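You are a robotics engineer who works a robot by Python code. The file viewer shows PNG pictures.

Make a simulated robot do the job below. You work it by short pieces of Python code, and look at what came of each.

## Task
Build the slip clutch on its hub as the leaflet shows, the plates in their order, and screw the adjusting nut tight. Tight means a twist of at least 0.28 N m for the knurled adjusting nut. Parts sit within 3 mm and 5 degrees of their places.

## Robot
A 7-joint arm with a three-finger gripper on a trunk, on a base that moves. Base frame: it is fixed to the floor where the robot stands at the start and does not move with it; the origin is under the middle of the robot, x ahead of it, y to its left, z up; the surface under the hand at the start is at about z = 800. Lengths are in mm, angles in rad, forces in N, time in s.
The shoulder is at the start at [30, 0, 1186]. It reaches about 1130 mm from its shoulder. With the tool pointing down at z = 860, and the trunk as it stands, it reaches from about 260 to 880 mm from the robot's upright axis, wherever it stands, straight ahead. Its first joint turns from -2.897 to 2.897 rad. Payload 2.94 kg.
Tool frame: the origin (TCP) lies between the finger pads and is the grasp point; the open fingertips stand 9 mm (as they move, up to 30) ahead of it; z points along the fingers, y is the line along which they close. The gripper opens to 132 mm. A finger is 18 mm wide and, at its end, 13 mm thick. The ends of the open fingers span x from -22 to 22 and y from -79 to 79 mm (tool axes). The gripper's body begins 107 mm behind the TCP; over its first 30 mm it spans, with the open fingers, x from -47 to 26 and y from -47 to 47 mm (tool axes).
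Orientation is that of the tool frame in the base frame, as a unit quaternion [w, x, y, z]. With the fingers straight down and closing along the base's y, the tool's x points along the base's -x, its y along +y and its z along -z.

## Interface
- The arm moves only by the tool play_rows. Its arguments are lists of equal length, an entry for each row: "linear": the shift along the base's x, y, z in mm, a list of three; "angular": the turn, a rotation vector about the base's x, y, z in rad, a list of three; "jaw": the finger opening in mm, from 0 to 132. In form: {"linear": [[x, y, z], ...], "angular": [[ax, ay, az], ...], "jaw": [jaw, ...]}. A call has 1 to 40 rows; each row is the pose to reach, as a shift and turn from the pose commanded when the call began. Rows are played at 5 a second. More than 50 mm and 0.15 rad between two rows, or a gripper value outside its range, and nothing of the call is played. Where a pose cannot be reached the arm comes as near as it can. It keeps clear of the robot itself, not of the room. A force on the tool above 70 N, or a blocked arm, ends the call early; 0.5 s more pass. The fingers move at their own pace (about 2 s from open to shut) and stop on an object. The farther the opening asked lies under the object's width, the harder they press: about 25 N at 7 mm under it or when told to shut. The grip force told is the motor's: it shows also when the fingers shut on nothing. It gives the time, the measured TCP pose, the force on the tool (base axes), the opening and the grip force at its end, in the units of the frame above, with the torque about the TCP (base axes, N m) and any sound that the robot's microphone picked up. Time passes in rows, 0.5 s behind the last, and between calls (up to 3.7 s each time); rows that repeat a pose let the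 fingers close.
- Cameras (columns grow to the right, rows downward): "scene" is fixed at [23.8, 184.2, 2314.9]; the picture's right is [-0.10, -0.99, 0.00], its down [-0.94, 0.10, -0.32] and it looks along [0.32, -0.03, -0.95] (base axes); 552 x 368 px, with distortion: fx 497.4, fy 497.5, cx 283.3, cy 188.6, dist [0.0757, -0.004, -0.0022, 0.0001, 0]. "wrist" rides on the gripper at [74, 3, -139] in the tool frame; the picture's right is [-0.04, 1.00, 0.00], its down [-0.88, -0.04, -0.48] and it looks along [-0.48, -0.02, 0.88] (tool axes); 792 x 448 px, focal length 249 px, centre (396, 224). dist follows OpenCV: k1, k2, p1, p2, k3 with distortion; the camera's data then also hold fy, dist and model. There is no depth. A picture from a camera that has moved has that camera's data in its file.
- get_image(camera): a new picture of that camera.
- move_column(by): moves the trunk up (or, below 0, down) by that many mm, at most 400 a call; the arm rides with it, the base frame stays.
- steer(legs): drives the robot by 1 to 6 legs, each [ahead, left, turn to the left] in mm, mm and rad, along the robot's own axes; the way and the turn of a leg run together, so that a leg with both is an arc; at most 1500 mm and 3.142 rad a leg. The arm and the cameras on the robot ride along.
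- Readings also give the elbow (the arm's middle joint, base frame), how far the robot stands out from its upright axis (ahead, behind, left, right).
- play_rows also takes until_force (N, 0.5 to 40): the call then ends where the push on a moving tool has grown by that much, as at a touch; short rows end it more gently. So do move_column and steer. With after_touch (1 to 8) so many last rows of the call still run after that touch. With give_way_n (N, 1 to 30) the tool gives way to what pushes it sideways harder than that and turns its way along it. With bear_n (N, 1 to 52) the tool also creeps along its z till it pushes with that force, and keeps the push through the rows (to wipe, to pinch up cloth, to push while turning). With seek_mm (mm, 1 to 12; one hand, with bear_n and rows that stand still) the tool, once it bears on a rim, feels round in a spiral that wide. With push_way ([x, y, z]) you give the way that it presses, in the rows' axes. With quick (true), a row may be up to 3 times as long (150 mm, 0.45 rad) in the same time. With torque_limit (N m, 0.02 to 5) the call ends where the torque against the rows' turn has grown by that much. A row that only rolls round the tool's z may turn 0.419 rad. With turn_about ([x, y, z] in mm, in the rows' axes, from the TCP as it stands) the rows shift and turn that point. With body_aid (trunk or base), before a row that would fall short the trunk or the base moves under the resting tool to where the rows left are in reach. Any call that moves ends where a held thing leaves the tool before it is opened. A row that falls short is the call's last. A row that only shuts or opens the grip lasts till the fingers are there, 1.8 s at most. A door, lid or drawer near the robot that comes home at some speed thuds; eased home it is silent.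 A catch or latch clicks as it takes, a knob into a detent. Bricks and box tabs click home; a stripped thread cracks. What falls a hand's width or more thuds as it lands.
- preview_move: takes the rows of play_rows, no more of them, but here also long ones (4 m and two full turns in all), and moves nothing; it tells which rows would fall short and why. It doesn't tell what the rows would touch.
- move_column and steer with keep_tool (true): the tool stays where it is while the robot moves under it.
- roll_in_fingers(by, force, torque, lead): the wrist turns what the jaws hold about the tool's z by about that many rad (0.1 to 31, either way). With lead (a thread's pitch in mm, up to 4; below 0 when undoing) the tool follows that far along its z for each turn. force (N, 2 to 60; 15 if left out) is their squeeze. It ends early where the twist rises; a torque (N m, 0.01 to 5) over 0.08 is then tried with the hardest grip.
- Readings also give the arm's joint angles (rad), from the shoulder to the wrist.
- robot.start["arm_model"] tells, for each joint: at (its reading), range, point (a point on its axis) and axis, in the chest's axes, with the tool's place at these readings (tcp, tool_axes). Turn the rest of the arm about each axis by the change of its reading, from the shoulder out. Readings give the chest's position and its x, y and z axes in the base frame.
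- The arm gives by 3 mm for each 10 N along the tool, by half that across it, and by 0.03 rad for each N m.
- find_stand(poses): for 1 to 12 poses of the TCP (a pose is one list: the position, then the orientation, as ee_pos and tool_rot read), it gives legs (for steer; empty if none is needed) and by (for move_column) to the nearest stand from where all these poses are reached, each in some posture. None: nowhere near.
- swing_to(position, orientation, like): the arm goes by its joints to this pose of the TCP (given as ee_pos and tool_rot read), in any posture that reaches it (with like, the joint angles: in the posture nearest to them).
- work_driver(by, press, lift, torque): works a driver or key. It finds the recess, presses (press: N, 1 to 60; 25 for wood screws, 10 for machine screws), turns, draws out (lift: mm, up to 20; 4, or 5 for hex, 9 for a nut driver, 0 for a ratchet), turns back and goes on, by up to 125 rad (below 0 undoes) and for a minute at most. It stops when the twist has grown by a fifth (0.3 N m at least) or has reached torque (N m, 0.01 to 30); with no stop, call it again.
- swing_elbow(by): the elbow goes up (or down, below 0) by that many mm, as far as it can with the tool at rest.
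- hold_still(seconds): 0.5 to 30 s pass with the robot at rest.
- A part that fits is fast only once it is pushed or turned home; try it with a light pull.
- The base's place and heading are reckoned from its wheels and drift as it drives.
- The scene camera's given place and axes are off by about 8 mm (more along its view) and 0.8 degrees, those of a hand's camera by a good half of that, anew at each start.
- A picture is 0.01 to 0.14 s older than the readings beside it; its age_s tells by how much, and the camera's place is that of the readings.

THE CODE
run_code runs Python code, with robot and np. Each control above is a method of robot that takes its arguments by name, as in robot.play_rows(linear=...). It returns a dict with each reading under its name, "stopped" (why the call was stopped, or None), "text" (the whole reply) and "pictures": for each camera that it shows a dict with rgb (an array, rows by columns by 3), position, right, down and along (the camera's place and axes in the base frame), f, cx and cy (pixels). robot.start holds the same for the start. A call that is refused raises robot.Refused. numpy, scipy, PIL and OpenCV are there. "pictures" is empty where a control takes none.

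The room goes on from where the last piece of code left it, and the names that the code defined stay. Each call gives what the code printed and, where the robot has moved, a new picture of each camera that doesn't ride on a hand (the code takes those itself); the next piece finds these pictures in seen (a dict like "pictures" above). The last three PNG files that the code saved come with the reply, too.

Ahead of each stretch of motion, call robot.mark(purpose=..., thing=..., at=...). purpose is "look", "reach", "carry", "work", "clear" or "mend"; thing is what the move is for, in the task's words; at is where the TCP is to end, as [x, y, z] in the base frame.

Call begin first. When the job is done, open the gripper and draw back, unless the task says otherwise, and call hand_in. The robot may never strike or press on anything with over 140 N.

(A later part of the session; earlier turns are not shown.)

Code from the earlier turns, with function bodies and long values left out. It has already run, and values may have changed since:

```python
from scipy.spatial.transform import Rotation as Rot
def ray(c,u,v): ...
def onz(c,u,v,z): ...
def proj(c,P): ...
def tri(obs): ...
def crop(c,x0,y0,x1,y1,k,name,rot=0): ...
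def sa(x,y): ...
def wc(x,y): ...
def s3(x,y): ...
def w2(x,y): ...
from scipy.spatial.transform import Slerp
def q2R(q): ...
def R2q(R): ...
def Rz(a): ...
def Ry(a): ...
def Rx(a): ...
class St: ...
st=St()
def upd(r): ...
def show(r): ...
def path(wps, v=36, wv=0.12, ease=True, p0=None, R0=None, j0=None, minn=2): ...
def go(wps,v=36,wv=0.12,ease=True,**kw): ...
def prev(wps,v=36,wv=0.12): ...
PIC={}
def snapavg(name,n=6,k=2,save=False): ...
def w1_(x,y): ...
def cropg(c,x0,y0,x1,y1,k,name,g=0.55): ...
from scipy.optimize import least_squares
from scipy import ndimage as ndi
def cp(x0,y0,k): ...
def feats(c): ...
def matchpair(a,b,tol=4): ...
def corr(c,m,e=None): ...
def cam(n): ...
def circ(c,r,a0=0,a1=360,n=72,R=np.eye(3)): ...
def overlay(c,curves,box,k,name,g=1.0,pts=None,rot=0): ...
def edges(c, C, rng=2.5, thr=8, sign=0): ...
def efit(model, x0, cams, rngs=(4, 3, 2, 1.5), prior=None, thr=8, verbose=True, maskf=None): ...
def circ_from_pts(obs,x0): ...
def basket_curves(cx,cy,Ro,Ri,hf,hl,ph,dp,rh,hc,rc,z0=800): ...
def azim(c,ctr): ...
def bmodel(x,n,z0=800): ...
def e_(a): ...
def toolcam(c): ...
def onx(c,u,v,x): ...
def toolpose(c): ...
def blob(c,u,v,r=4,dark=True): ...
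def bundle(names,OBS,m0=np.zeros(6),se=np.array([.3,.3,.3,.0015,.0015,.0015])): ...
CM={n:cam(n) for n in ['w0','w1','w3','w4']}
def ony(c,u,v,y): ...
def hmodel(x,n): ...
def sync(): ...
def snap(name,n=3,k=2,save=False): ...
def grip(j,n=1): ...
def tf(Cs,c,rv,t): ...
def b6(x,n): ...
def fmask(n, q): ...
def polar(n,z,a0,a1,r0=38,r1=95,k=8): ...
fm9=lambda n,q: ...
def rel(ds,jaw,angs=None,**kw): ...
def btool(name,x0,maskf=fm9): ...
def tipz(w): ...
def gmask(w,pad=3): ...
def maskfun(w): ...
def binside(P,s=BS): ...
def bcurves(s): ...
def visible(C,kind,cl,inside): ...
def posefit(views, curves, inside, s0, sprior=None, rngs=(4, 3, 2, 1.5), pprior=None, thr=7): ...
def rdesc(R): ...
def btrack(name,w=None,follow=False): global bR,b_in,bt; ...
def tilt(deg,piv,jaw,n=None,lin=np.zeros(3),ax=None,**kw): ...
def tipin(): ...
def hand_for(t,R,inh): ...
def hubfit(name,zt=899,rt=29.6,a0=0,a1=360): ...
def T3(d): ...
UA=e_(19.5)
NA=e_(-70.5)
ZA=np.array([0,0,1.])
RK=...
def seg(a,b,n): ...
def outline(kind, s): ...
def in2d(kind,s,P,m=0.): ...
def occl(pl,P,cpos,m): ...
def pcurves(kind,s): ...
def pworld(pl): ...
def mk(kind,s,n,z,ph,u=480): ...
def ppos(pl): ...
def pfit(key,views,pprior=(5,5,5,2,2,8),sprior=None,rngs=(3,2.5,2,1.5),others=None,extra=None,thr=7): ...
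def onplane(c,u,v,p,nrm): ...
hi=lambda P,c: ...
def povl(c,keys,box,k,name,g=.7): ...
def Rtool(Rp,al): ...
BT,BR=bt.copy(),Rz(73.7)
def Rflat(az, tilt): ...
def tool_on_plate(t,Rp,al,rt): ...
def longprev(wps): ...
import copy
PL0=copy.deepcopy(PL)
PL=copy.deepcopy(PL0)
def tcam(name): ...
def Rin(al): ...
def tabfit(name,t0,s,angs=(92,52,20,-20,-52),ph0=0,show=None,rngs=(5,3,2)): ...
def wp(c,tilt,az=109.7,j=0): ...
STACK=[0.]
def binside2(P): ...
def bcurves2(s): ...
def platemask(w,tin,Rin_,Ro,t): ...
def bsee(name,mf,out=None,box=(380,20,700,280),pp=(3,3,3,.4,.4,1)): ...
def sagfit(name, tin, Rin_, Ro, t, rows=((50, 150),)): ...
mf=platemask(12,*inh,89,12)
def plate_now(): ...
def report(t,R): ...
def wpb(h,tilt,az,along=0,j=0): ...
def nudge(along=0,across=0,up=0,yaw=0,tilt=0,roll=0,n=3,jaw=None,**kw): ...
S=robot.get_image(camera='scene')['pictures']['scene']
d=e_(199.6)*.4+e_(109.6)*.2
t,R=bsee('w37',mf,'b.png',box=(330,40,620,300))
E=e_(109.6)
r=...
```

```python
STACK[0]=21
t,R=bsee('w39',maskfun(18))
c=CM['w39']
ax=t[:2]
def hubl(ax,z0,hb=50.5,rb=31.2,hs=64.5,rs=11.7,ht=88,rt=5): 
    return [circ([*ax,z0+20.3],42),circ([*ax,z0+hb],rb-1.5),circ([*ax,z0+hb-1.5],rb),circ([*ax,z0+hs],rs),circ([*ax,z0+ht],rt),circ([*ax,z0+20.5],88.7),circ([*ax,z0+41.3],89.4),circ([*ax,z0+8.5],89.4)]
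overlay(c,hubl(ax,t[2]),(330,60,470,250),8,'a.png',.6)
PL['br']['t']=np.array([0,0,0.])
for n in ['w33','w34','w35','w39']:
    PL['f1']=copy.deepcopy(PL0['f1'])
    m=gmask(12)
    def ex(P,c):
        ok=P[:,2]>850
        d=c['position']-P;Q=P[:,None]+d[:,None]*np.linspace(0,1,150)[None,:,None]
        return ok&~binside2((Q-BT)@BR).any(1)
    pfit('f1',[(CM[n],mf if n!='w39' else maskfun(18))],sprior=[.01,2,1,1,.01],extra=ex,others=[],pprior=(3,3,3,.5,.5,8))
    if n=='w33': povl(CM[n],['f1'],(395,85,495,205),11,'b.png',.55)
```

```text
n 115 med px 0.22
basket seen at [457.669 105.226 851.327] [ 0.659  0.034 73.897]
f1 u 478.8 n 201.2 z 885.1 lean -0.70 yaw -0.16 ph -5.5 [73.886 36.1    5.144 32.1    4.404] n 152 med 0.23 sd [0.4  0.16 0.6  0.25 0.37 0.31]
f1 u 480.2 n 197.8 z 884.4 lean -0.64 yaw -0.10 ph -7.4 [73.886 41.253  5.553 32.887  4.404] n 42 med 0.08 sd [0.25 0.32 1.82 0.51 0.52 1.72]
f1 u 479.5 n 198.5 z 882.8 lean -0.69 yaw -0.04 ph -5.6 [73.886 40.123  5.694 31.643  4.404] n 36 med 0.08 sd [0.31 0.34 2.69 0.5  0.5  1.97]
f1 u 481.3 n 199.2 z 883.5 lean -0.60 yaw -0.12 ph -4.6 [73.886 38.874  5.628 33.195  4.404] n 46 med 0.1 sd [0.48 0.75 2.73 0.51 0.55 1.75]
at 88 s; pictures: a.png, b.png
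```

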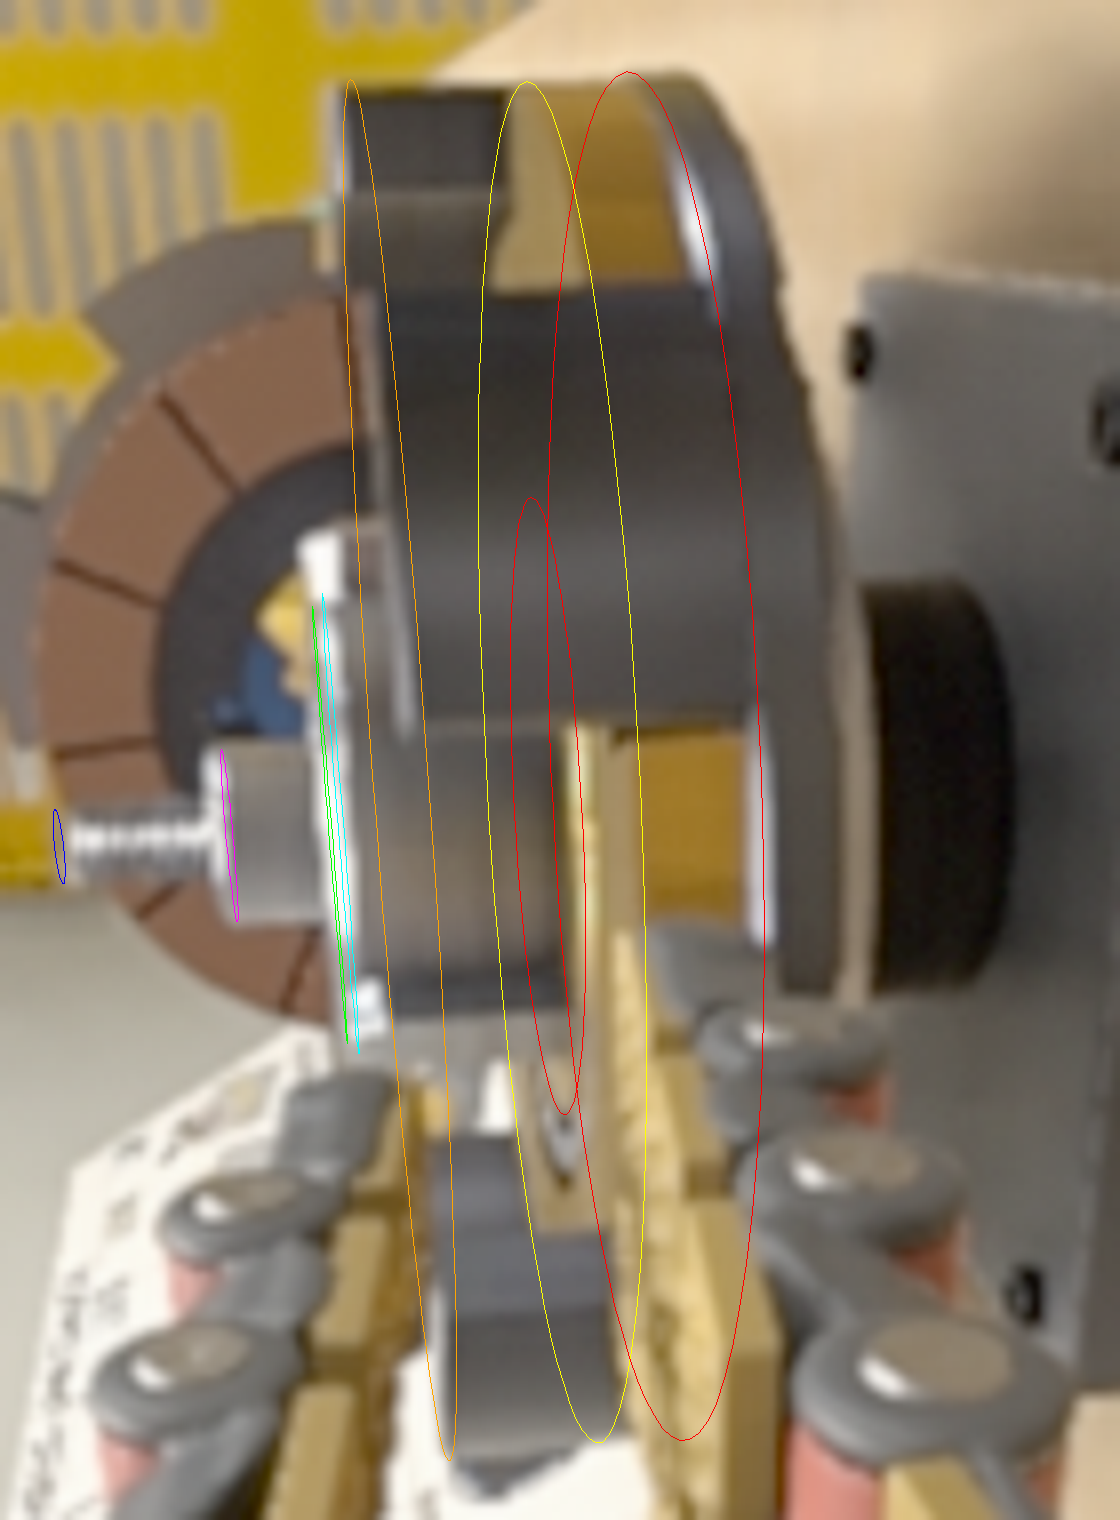

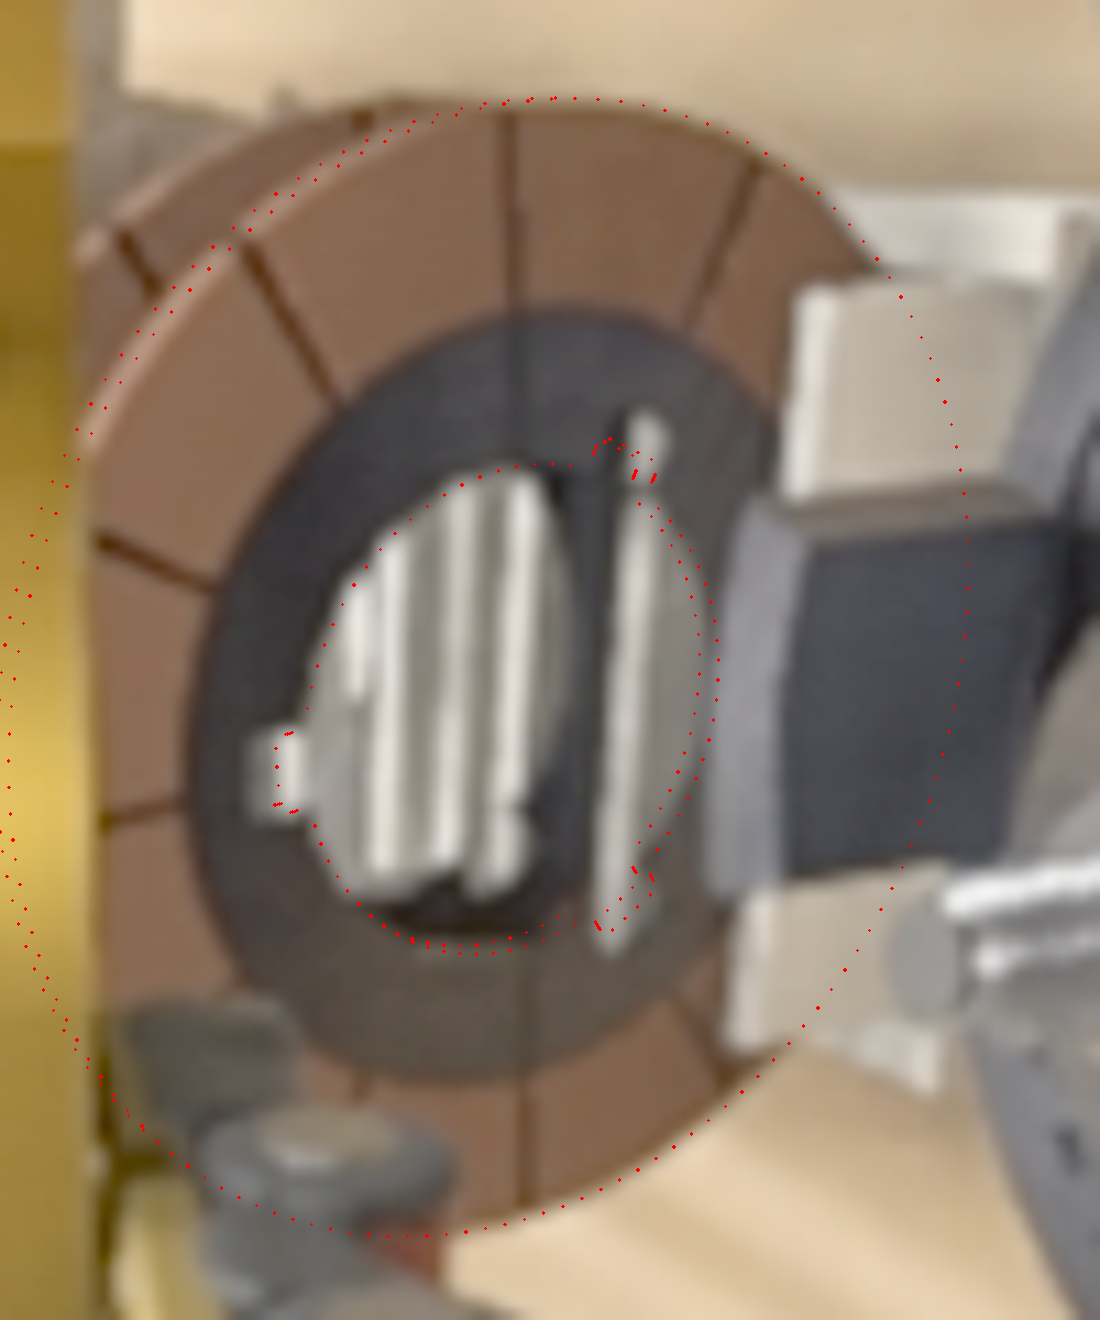

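```python
for k,ph in(('f1',-5.4),('f2',-5.5)):
    PL[k]=copy.deepcopy(PL0[k]);PL[k]['s']=np.array([74.2,41.5,6.2,32.8,4.3]);PL[k]['R']=RK@Rz(ph)
    PL[k]['t']=UA*480.1+NA*(PL0[k]['t']@NA)+ZA*883
def slerpR(A,B,s): return Slerp([0,1],Rot.from_matrix([A,B]))(s).as_matrix()
def to_rack(key,al,rt,jaw,back=42,dry=False):
    pg,Rg=tool_on_plate(PL[key]['t'],PL[key]['R'],al,rt);pre=pg-Rg[:,2]*back
    top=max(pre[2]+8,1025)
    w=[(st.p+[2,-2,35],slerpR(st.R,Rg,.1),jaw),([440,150,1005],slerpR(st.R,Rg,.45),jaw),(np.r_[(pre[:2]+NA[:2]*-70),top+5],slerpR(st.R,Rg,.85),jaw),(pre,Rg,jaw)]
    prev(w,v=38,wv=.12)
    if dry: return
    robot.mark(purpose='reach',thing=NAMES[key],at=pg.tolist())
    go(w,v=38,wv=.12)
NAMES=dict(f1='friction plate',f2='friction plate',s1='steel plate',s2='steel plate',bl='blue pressure plate')
to_rack('f1',30.1,84.5,14)
c=snap('w40',save=True)
```

```text
every row is in reach
t 91.4 stop None p [469.2, -48.1, 997.3] q [0.21, -0.165, 0.963, 0.036] F [-0.1, -0.2, -0.7] T [0.02, 0.01, 0.0] w 14.0 0.1 J [0.253, 0.311, -0.079, 2.56, -1.492, -0.237, 0.942]
    {"joints allow a turn about the tool's z of": [2.094, -5.236]}
w40 tcp [469.434 -47.282 998.043] x [-0.858 -0.301 -0.416] y [-0.331  0.944 -0.001] z [ 0.393  0.137 -0.909]
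at 91 s; pictures: scene, w40.png
```

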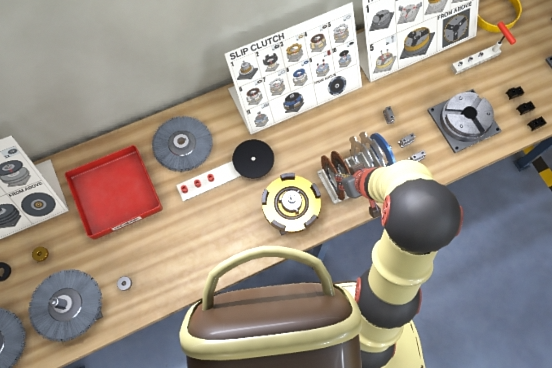

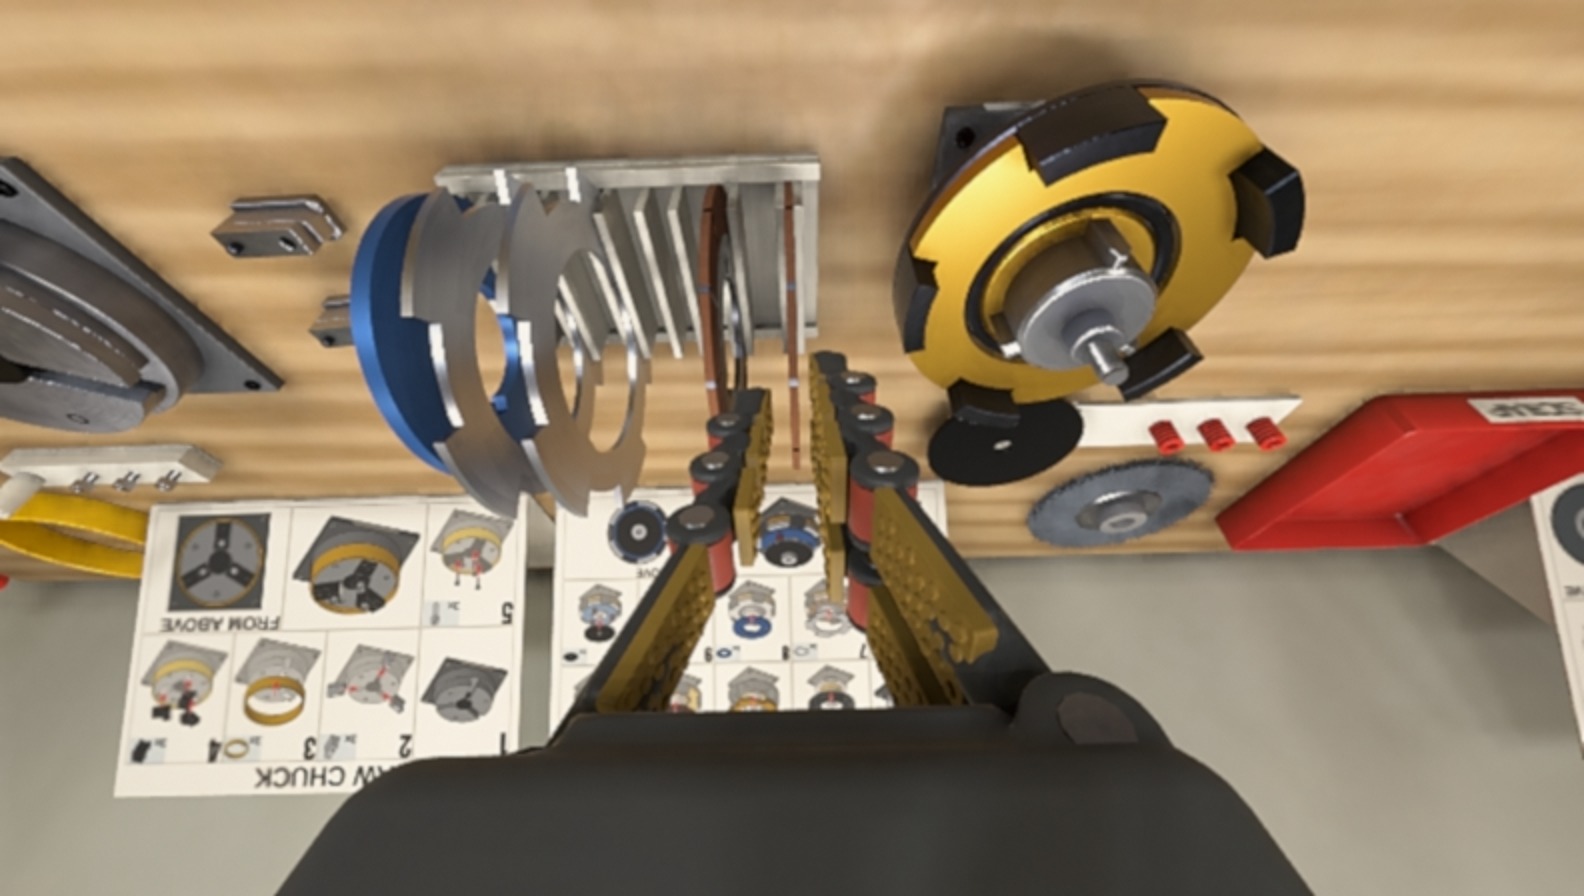

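```python
def rimstrip(name,tin,Rp,Ro,t,out,marks=(),k=4,rows=(55,300)):
    c=tcam(name);L=[circ([0,0,z],Ro,-180,180,200)@Rp.T+tin for z in(-t/2,t/2)]
    L+=[(Ro*e_(a)+np.array([[0,0,-t],[0,0,t]]))@Rp.T+tin for a in marks]
    return overlay(c,L,(380,rows[0],412,rows[1]),k,out,.8)
def profile(name,tin,Rp,Ro):
    # colour along the plate's mid-plane line, by picture row
    c=tcam(name);u=proj(c,circ([0,0,0],Ro,-180,180,400)@Rp.T+tin);pf=np.polyfit(u[:,1],u[:,0],1)
    v=np.arange(40,330,.1);im=c['rgb'].astype(float)
    col=np.stack([np.mean([ndi.map_coordinates(im[...,k],[v,np.polyval(pf,v)+o],order=3) for o in(-.8,0,.8)],0) for k in range(3)],1)
    return v,col,pf
def keyfit(name,tin,Rp,Ro=74.2,marks=(90,60,30,0),ends=True,rng=4,ph_prior=1.0):
    c=tcam(name);v,col,pf=profile(name,tin,Rp,Ro)
    sig=ndi.gaussian_filter1d((col[:,0]-col[:,2])/(col.sum(1)+30),6);base=ndi.median_filter(sig,120)
    g=np.linalg.norm(np.gradient(ndi.gaussian_filter1d(col,5,axis=0),axis=0),axis=1)
    def pred(x):
        R=Rp@Rz(x[2]);t=tin+[x[0],0,x[1]]
        u=proj(c,circ([0,0,0],Ro,-180,180,1440)@R.T+t)[:,1]
        return np.r_[[proj(c,Ro*e_(a)@R.T+t)[0,1] for a in marks],u.min(),u.max()]
    p0=pred([0,0,0]);obs=[]
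    for i,p in enumerate(p0):
        m=abs(v-p)<rng;s=(base-sig) if i<len(marks) else g
        obs.append(v[m][s[m].argmax()])
    obs=np.array(obs)
    so=least_squares(lambda x:np.r_[(pred(x)-obs)/.3,x/[3,3,ph_prior]],[0,0,0],loss='soft_l1')
    print('keyfit',so.x,'res',np.round(pred(so.x)-obs,2),'sd',np.sqrt(np.diag(np.linalg.inv(so.jac.T@so.jac))))
    return tin+[so.x[0],0,so.x[1]],Rp@Rz(so.x[2])
def yfit(name,tin,Rp,Ro,t,arcs=((35,95),(-20,25))):
    c=tcam(name)
    def model(x,n):
        R=Rx(x[1])@Rz(x[2])@Rp
        return [circ([0,0,z],Ro,a0,a1,20)@R.T+tin+[0,x[0],0] for z in(-x[3]/2,x[3]/2) for a0,a1 in arcs]
    x=efit(model,[0,0,0,t],{name:c},rngs=(2.2,1.8,1.5),prior=[2,1.5,.5,.3],thr=5)
    return tin+[0,x[0],0],Rx(x[1])@Rz(x[2])@Rp
tin=st.R.T@(PL['f1']['t']-st.p);Rp=st.R.T@PL['f1']['R'];print(tin)
tin,Rp=yfit('w40',tin,Rp,74.2,4.3,arcs=((45,95),(-10,35)))
tin,Rp=keyfit('w40',tin,Rp)
print(tin,np.degrees(Rot.from_matrix(Rp@Rin(30.1).T).as_rotvec()))
rimstrip('w40',tin,Rp,74.2,4.3,'a.png',(90,60,30,0),k=8,rows=(80,245));
```

```text
[ -0.715   0.52  126.819]
fit [-0.328  0.691  0.25   3.931] n 84 med 0.14 sd [0.278 0.248 0.074 0.081]
keyfit [-0.394  0.12   0.09 ] res [-1.88  0.2  -0.16  1.77  0.27 -0.39] sd [0.366 1.142 0.339]
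[ -1.109   0.192 126.939] [ 0.579 -0.225  0.093]
at 91 s; pictures: a.png
```

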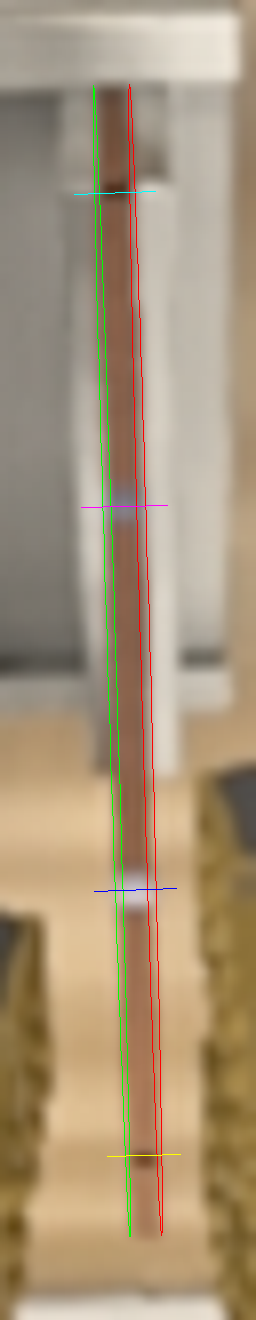

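```python
def keyfit(name,tin,Rp,Ro=74.2,marks=(90,60,30,0),rng=3.5,ph_prior=1.0,tp=3):
    c=tcam(name);v,col,pf=profile(name,tin,Rp,Ro)
    cs=ndi.gaussian_filter1d(col,5,axis=0);dev=np.linalg.norm(cs-ndi.median_filter(cs,(130,1)),axis=1)
    g=np.linalg.norm(np.gradient(cs,axis=0),axis=1)
    def pred(x):
        R=Rp@Rz(x[2]);t=tin+[x[0],0,x[1]]
        u=proj(c,circ([0,0,0],Ro,-180,180,1440)@R.T+t)[:,1]
        return np.r_[[proj(c,Ro*e_(a)@R.T+t)[0,1] for a in marks],u.min(),u.max()]
    p0=pred([0,0,0]);obs=[]
    for i,p in enumerate(p0):
        m=abs(v-p)<rng
        if i<len(marks):
            vm=v[m][dev[m].argmax()];m=abs(v-vm)<3;w=np.clip(dev[m]-.5*dev[m].max(),0,None);obs.append((w*v[m]).sum()/w.sum())
        else: obs.append(v[m][g[m].argmax()])
    obs=np.array(obs)
    so=least_squares(lambda x:np.r_[(pred(x)-obs)/.25,x/[tp,tp,ph_prior]],[0,0,0],loss='soft_l1')
    print('keyfit',so.x,'res',np.round(pred(so.x)-obs,2),'sd',np.sqrt(np.diag(np.linalg.inv(so.jac.T@so.jac))))
    return tin+[so.x[0],0,so.x[1]],Rp@Rz(so.x[2])
tin,Rp=keyfit('w40',tin,Rp)
def pick(key,tin,Rp,al,rt,jaw,lift=95):
    cen=st.p+st.R@tin;Rw=st.R@Rp
    pg,Rg=tool_on_plate(cen,Rw,al,rt)
    r=go([(pg-Rg[:,2]*22,Rg,jaw),(pg,Rg,jaw)],v=16)
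    if np.linalg.norm(r['contact_force'])>3: return False
    grip(0);sync()
    ti,Ri=st.R.T@(cen-st.p),st.R.T@Rw;print('in tool',ti)
    robot.mark(purpose='carry',thing=NAMES[key],at=[430,182,890])
    rel([[0,0,z*lift/110] for z in(5,14,30,50,72,92,104,110)],0)
    return ti,Ri
out=pick('f1',tin,Rp,30.1,84.5,14)
c=snap('w41')
tin=out[0]*[1,0,1];Rp=Rin(30.1)
tin,Rp=yfit('w41',tin,Rp,74.2,4.0,arcs=((50,100),(10,40)))
tin,Rp=keyfit('w41',tin,Rp)
print(tin,np.degrees(Rot.from_matrix(Rp@Rin(30.1).T).as_rotvec()))
rimstrip('w41',tin,Rp,74.2,4.3,'a.png',(90,60,30,0),k=6,rows=(60,290));
```

```text
keyfit [ 0.252 -1.263 -0.057] res [ 0.05 -0.01 -0.02 -0.01 -0.03  0.01] sd [0.178 0.439 0.181]
t 93.4 stop None p [485.6, -39.7, 960.3] q [0.214, -0.162, 0.963, 0.034] F [0.2, 0.3, 0.5] T [-0.02, 0.02, 0.0] w 14.0 0.0 J [0.216, 0.349, 0.031, 2.482, -1.134, -0.243, 0.616]
    {"joints allow a turn about the tool's z of": [2.443, -5.061]}
t 94.4 stop None p [485.5, -40.9, 960.2] q [0.213, -0.162, 0.963, 0.033] F [-0.4, -0.9, -0.1] T [-0.01, -0.02, 0.04] w 4.0 23.1 J [0.218, 0.351, 0.03, 2.48, -1.14, -0.241, 0.62]
    {'mean force': [0.01, 0.06, -0.06], "joints allow a turn about the tool's z of": [2.443, -5.236]}
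in tool [-0.924  0.511 84.15 ]
t 96.4 stop stopped in row 8: the held thing left the tool; the commanded pose is now the measured one p [485.6, -40.6, 1043.5] q [0.213, -0.162, 0.963, 0.033] F [-0.3, 0.2, -0.4] T [0.02, 0.0, 0.03] w 0.0 21.4 J [0.218, 0.251, -0.188, 2.557, -2.126, -0.258, 1.634]
    {"joints allow a turn about the tool's z of": [1.396, -4.538], 'stopped in row 8': 'the held thing left the tool; the commanded pose is now the measured one'}
w41 tcp [ 486.727  -40.764 1043.045] x [-0.858 -0.296 -0.42 ] y [-0.324  0.946 -0.004] z [ 0.398  0.133 -0.908]
fit [0.086 1.058 0.475 3.656] n 62 med 0.18 sd [0.473 0.359 0.215 0.098]
keyfit [-0.913  5.539  0.453] res [ 1.53 -0.26  0.23 -7.14 -0.28  0.36] sd [0.323 0.884 0.303]
[-1.837  0.086 89.689] [ 1.06  -0.457  0.471]
at 96 s; pictures: scene, a.png
```

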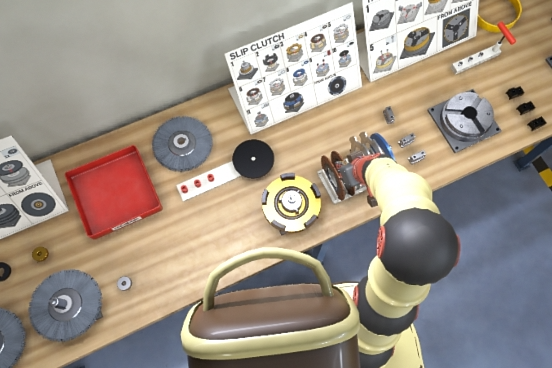

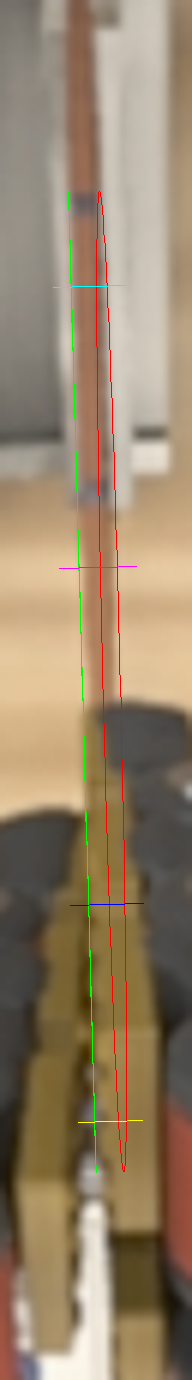

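```python
print(st.r['text'])
c=snap('w42',save=True)
S=robot.get_image(camera='scene')['pictures']['scene']
crop(S,300,125,410,215,10,'a.png')
```

```text
clock: 96.4
ee_pos: [485.6, -40.6, 1043.5]
tool_rot: [0.213, -0.162, 0.963, 0.033]
contact_force: [-0.3, 0.2, -0.4]
wrist_torque: [0.02, 0.0, 0.03]
gripper_width: 0.0
grip_force: 21.4
joint angles: [0.218, 0.251, -0.188, 2.557, -2.126, -0.258, 1.634]
elbow: [140.4, -23.5, 1626.2]
joints allow a turn about the tool's z of: [1.396, -4.538]
trunk travel left (down, up): [-252.0, 288.0]
robot x, y, heading: [2.3, -0.6, -0.002]
stands out: [516.0, 270.0, 271.0, 270.0]
chest position: [4.8, 0.2, 1187.8]
chest axes: [[1.0, 0.0, -0.0039], [0.0, 1.0, -0.0003], [0.0039, 0.0003, 1.0]]
stopped in row 8: the held thing left the tool; the commanded pose is now the measured one
w42 tcp [ 486.727  -40.764 1043.045] x [-0.858 -0.296 -0.42 ] y [-0.324  0.946 -0.004] z [ 0.398  0.133 -0.908]
at 96 s; pictures: w42.png, a.png
```

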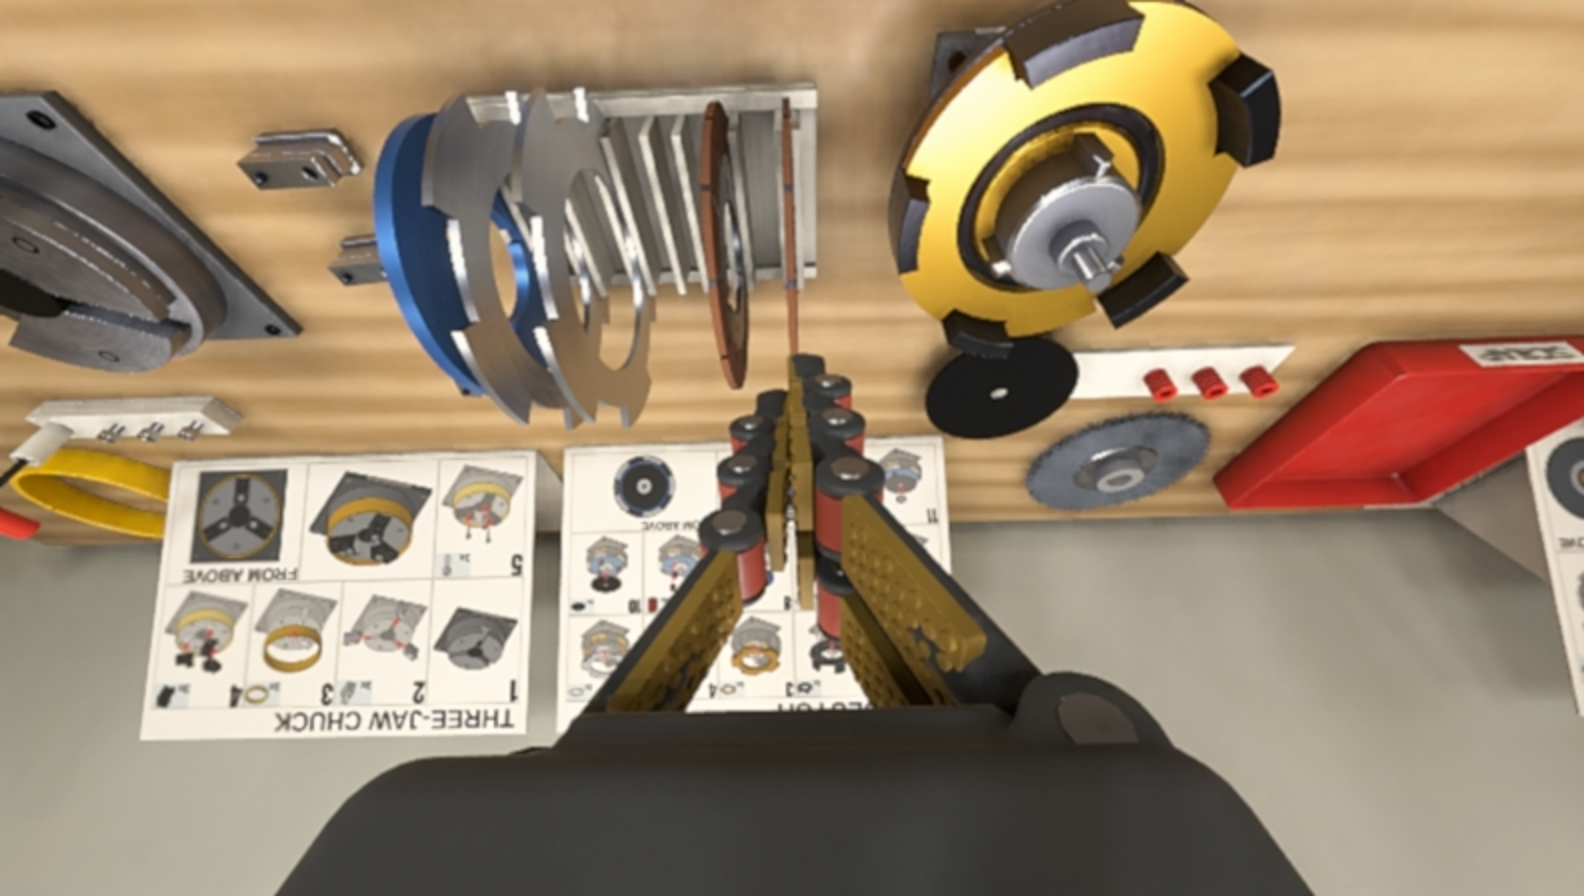

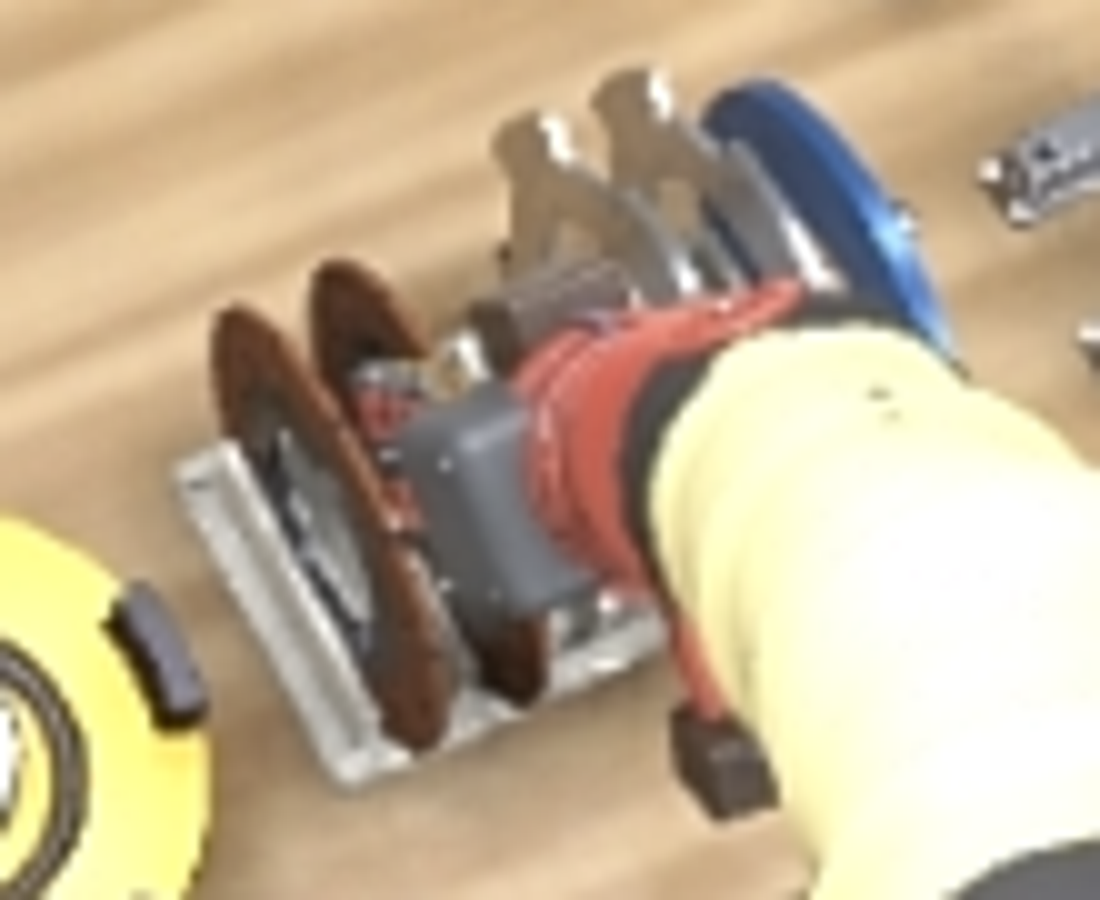

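```python
def inrack(name,key,marks):
    c=PIC[name];tin=c['R'].T@(PL[key]['t']-c['p']);Rp=c['R'].T@PL[key]['R']
    return tin,Rp
for n,marks in(('w40',(90,60,30,0)),('w42',(90,60,30))):
    c=PIC[n];tin,Rp=inrack(n,'f1',marks)
    tin,Rp=yfit(n,tin,Rp,74.2,4.0,arcs=((50,90),(15,40)))
    tin,Rp=keyfit(n,tin,Rp,marks=marks,ph_prior=5,tp=1.5)
    print(n,ppos(dict(t=c['p']+c['R']@tin,R=c['R']@Rp,s=0)))
rimstrip('w42',tin,Rp,74.2,4.3,'a.png',(90,60,30,0),k=8,rows=(35,200))
cropg(PIC['w42'],340,165,460,320,9,'b.png',.6)
```

```text
fit [-0.341  0.657  0.289  3.956] n 83 med 0.14 sd [0.493 0.386 0.17  0.079]
keyfit [-0.147 -1.086  0.025] res [ 0.06 -0.   -0.02 -0.03 -0.02 -0.01] sd [0.178 0.435 0.183]
w40 ('u 479.8 n 201.3 z 884.0 lean 0.48 yaw 0.54 ph -5.4', 0)
fit [-0.184  0.764  0.126  4.568] n 82 med 0.1 sd [0.599 0.473 0.165 0.08 ]
keyfit [ 0.36   2.878 -1.883] res [ 0.16  0.19 -0.53 -0.46  0.41] sd [0.368 1.487 0.423]
w42 ('u 481.0 n 201.2 z 880.2 lean 0.64 yaw 0.44 ph -7.3', 0)
at 96 s; pictures: a.png, b.png
```

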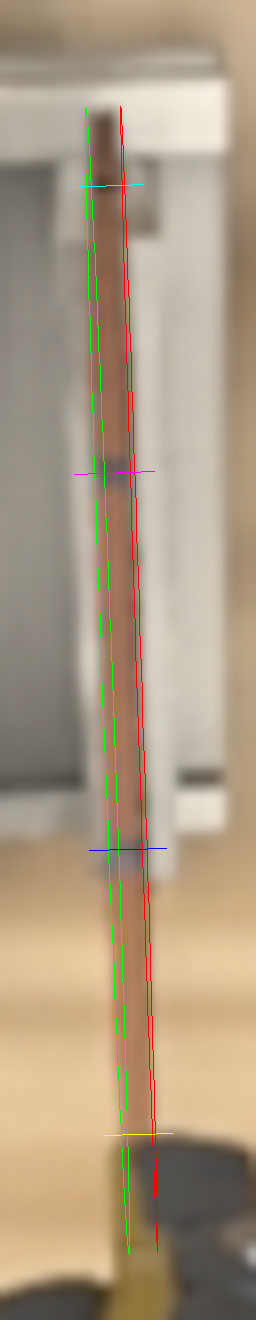

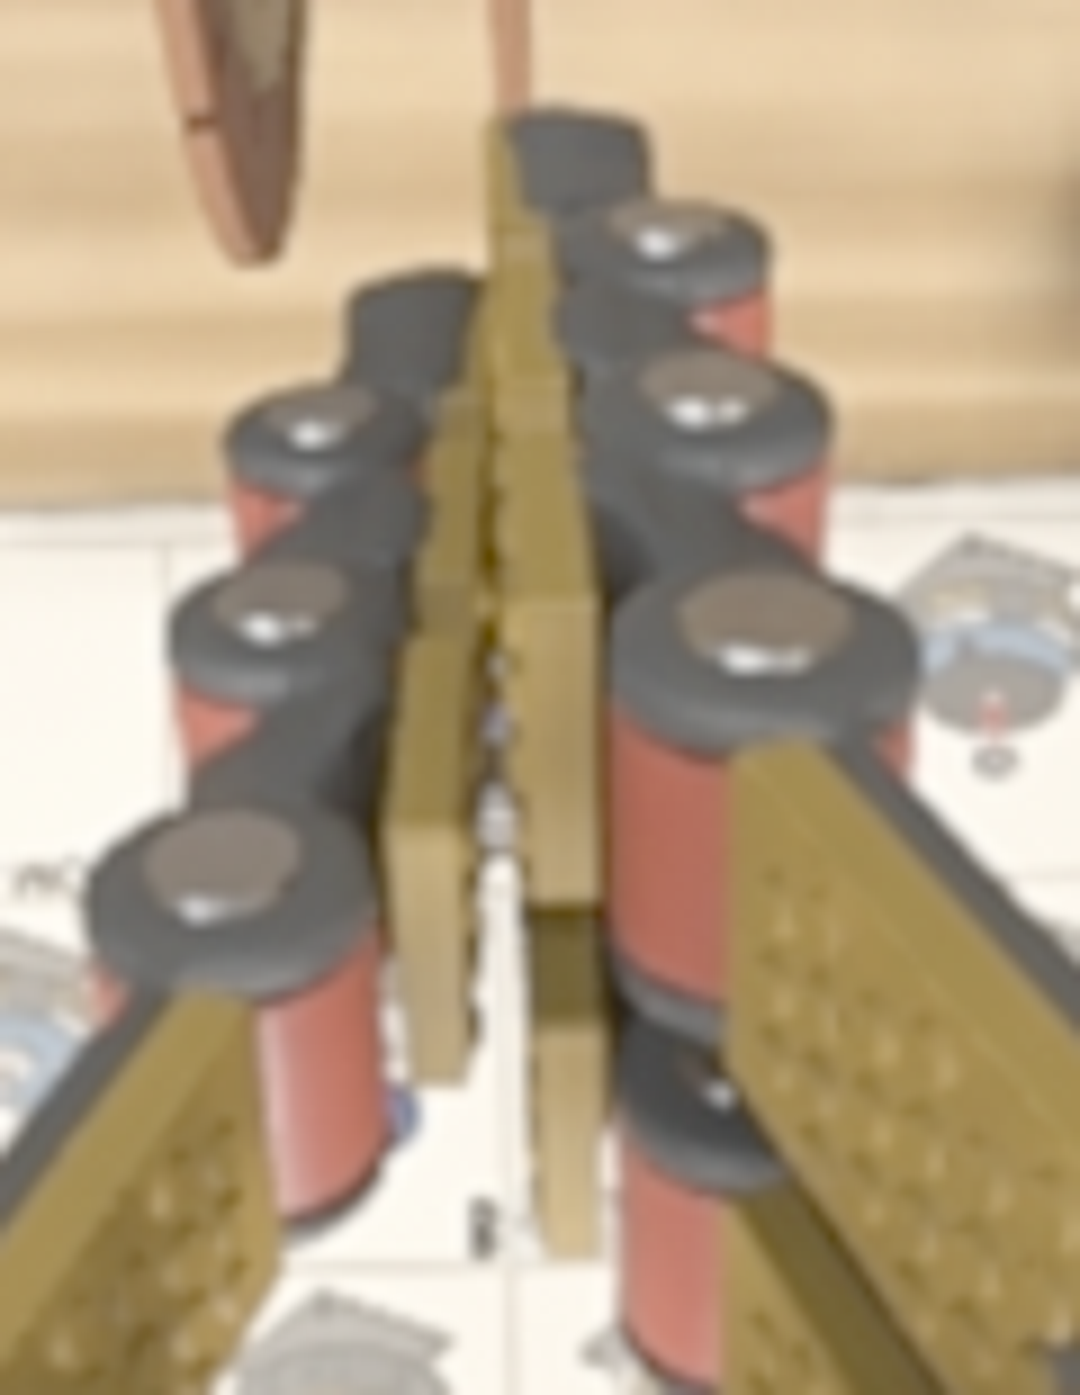

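```python
st.jaw=0
PL['f1']['t']=UA*480.0+NA*201.25+ZA*883.3;PL['f1']['R']=RK@Ry(.4)@Rz(-5.8)
pg,Rg=tool_on_plate(PL['f1']['t'],PL['f1']['R'],30.1,76.5)
robot.mark(purpose='mend',thing='friction plate',at=pg.tolist())
go([(st.p+[0,0,-10],Rg,14),(pg-Rg[:,2]*38,Rg,14)],v=16)
c=snap('w43')
tin,Rp=inrack('w43','f1',0)
tin,Rp=yfit('w43',tin,Rp,74.2,4.0,arcs=((45,95),(-10,35)))
tin,Rp=keyfit('w43',tin,Rp,ph_prior=3)
print(tin,ppos(dict(t=st.p+st.R@tin,R=st.R@Rp,s=0)))
cen=st.p+st.R@tin;Rw=st.R@Rp
pg,Rg=tool_on_plate(cen,Rw,30.1,76.5)
r=go([(pg,Rg,14)],v=14)
grip(0);c=snap('w44')
print('in tool',st.R.T@(cen-st.p))
cropg(PIC['w44'],340,50,460,320,5,'a.png',.6)
r=rel([[0,0,z] for z in(1,2.5,4,5,5,5)],0)
c=snap('w45');cropg(PIC['w45'],340,50,460,320,5,'b.png',.6)
```

```text
t 97.9 stop None p [475.4, -44.5, 989.1] q [0.21, -0.167, 0.963, 0.03] F [0.4, 0.2, -0.5] T [0.01, 0.01, -0.02] w 13.9 0.0 J [0.232, 0.297, -0.112, 2.564, -1.66, -0.22, 1.127]
    {"joints allow a turn about the tool's z of": [2.094, -5.236]}
w43 tcp [474.043 -44.224 988.063] x [-0.856 -0.31  -0.415] y [-0.335  0.942 -0.012] z [ 0.395  0.128 -0.91 ]
fit [0.921 0.06  0.262 4.494] n 83 med 0.1 sd [0.246 0.219 0.07  0.071]
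keyfit [ 0.594 -1.578 -0.558] res [-0.03 -0.07  0.17 -0.12  0.05  0.01] sd [0.175 0.42  0.185]
[  0.464   0.837 113.628] ('u 478.8 n 200.3 z 884.5 lean 0.35 yaw 0.26 ph -6.4', 0)
t 99.3 stop None p [488.8, -38.3, 953.0] q [0.204, -0.162, 0.965, 0.034] F [0.3, 0.1, 0.3] T [0.01, -0.03, 0.01] w 13.9 0.1 J [0.208, 0.353, -0.03, 2.491, -1.391, -0.215, 0.885]
    {"joints allow a turn about the tool's z of": [2.094, -5.236]}
t 100.2 stop None p [489.0, -37.9, 952.8] q [0.204, -0.163, 0.965, 0.033] F [0.3, -0.9, 0.0] T [0.0, 0.01, 0.01] w 4.2 23.2 J [0.206, 0.354, -0.031, 2.491, -1.396, -0.211, 0.89]
    {'mean force': [0.01, -0.03, -0.07], "joints allow a turn about the tool's z of": [2.094, -5.236]}
w44 tcp [489.573 -38.795 953.148] x [-0.864 -0.301 -0.403] y [-0.328  0.945 -0.003] z [ 0.382  0.13  -0.915]
in tool [-0.001  0.059 75.043]
t 101.5 stop None p [489.6, -38.6, 958.8] q [0.202, -0.164, 0.965, 0.034] F [0.7, -0.1, -2.3] T [-0.05, 0.02, -0.01] w 4.2 23.5 J [0.204, 0.354, -0.059, 2.503, -1.47, -0.208, 0.963]
    {'mean force': [0.32, -0.42, -2.63], "joints allow a turn about the tool's z of": [1.92, -5.236]}
w45 tcp [490.052 -38.665 958.411] x [-0.865 -0.302 -0.401] y [-0.329  0.944 -0.002] z [ 0.379  0.13  -0.916]
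at 102 s; pictures: scene, a.png, b.png
```

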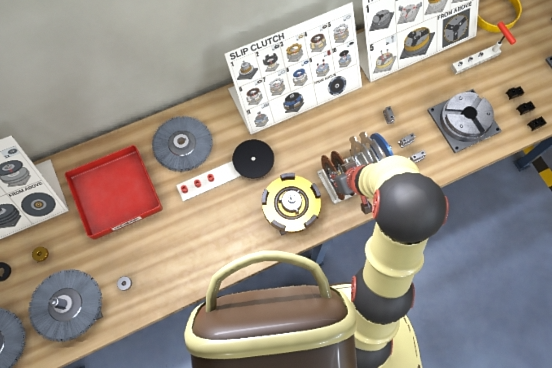

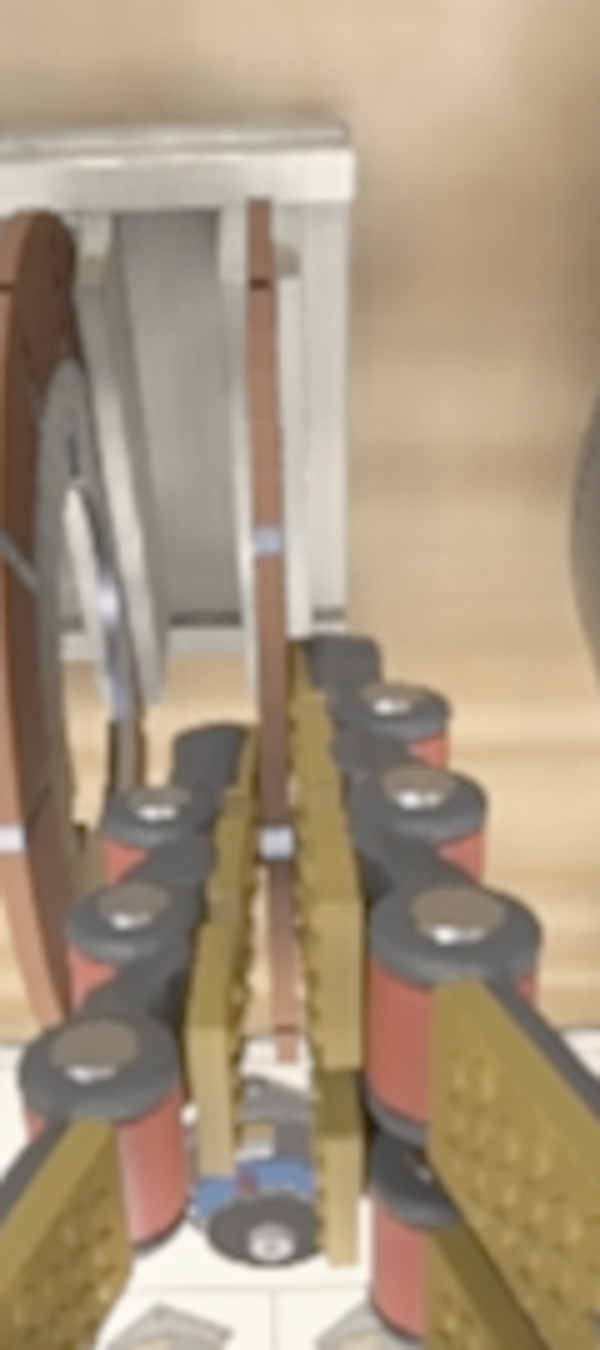

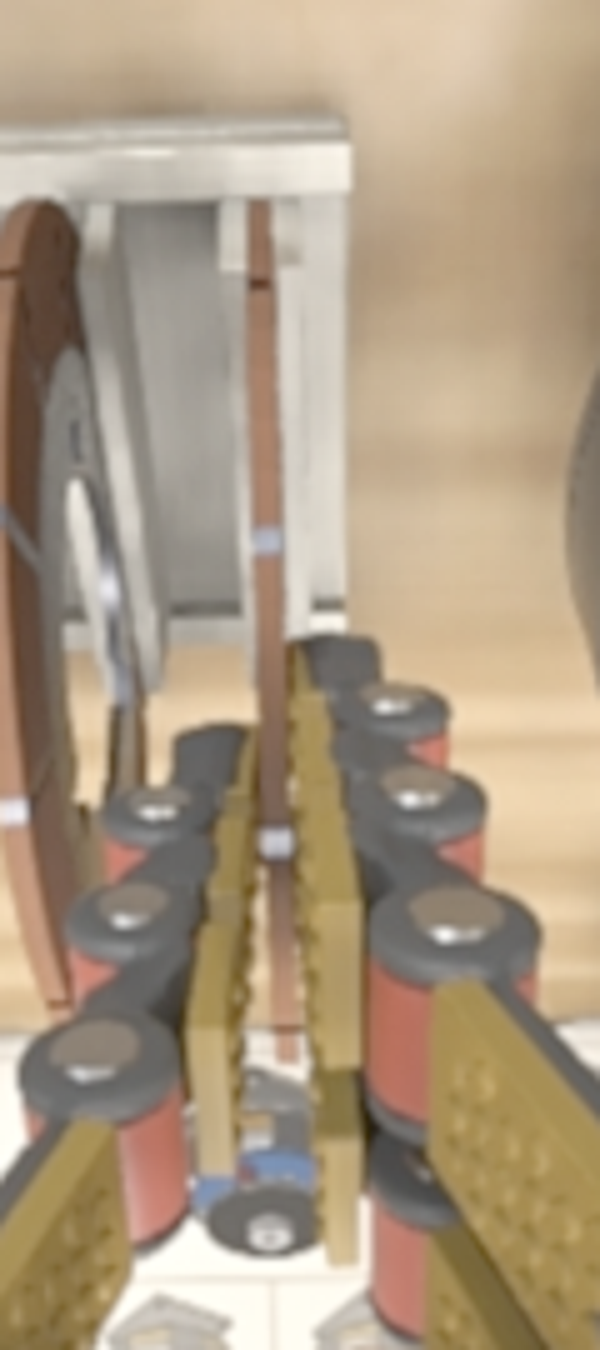

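```python
robot.mark(purpose='carry',thing='friction plate',at=[430,182,890])
r=rel([[0,0,z] for z in np.arange(3,46,3.5)],0,until_force=5)
c=snap('w46')
tin,Rp=np.array([0,0,75.]),Rin(30.1)
tin,Rp=keyfit('w46',tin,Rp,ph_prior=3)
print(tin,np.degrees(Rot.from_matrix(Rp@Rin(30.1).T).as_rotvec()))
rimstrip('w46',tin,Rp,74.2,4.3,'a.png',(90,60,30,0),k=6,rows=(70,290));
```

```text
t 104.6 stop None p [488.4, -38.6, 1004.0] q [0.202, -0.163, 0.965, 0.034] F [0.0, -0.1, -2.1] T [0.02, 0.1, 0.0] w 4.2 23.4 J [0.204, 0.29, -0.171, 2.539, -2.084, -0.239, 1.593]
    {"joints allow a turn about the tool's z of": [1.396, -5.236]}
w46 tcp [ 488.551  -37.85  1003.18 ] x [-0.865 -0.301 -0.402] y [-0.328  0.945 -0.003] z [ 0.381  0.129 -0.916]
keyfit [-0.074 -0.078  0.113] res [-0.08 -0.23  0.3   0.18  0.18 -3.28] sd [0.199 0.498 0.264]
[-0.074  0.    74.922] [ 0.    -0.113  0.   ]
at 105 s; pictures: scene, a.png
```

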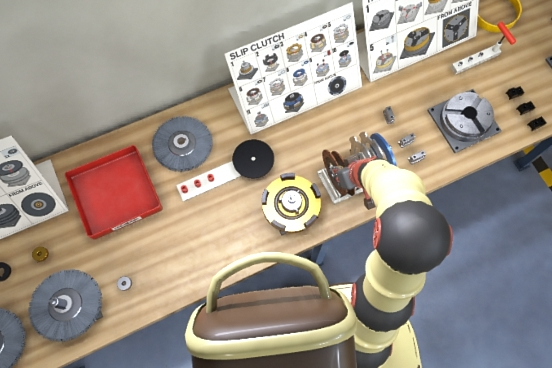

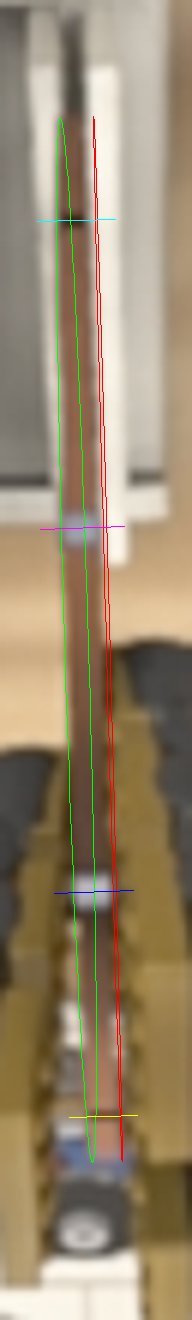

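```python
inh=(np.array([-.05,0,74.95]),Rin(30.1)@Rz(.05))
pc,pR=plate_now();print(pc,np.degrees(Rot.from_matrix(pR@Rflat(103.3,90).T).as_rotvec()))
W=[wp([516,-17,985],86,103),wp([500,25,1030],65,98),wp([480,65,1022],40,89),wp([462,98,985],15,81),wp([457,104,960],7,79.5),wp([457,104,922],7,79.5)]
rows=path(W,v=24,wv=.09);print(len(rows['jaw']))
print(robot.preview_move(**rows)['text'])
```

```text
[517.131 -28.161 934.574] [-0.186 -0.017 -0.46 ]
22
would fall short: row 4, 5, 6, 7, 8, 9, 10, 11, 12, 13, 14, 15, 16, 17, 18, 19, 20, 21, 22 (row 4: joint 4, 5 at its end (1 is at the shoulder); short by 8.0 mm and 0.035 rad; another posture of the arm reaches the last pose; with body_aid the robot looks for a place from which the rows are in reach)
at 105 s; pictures: scene
```

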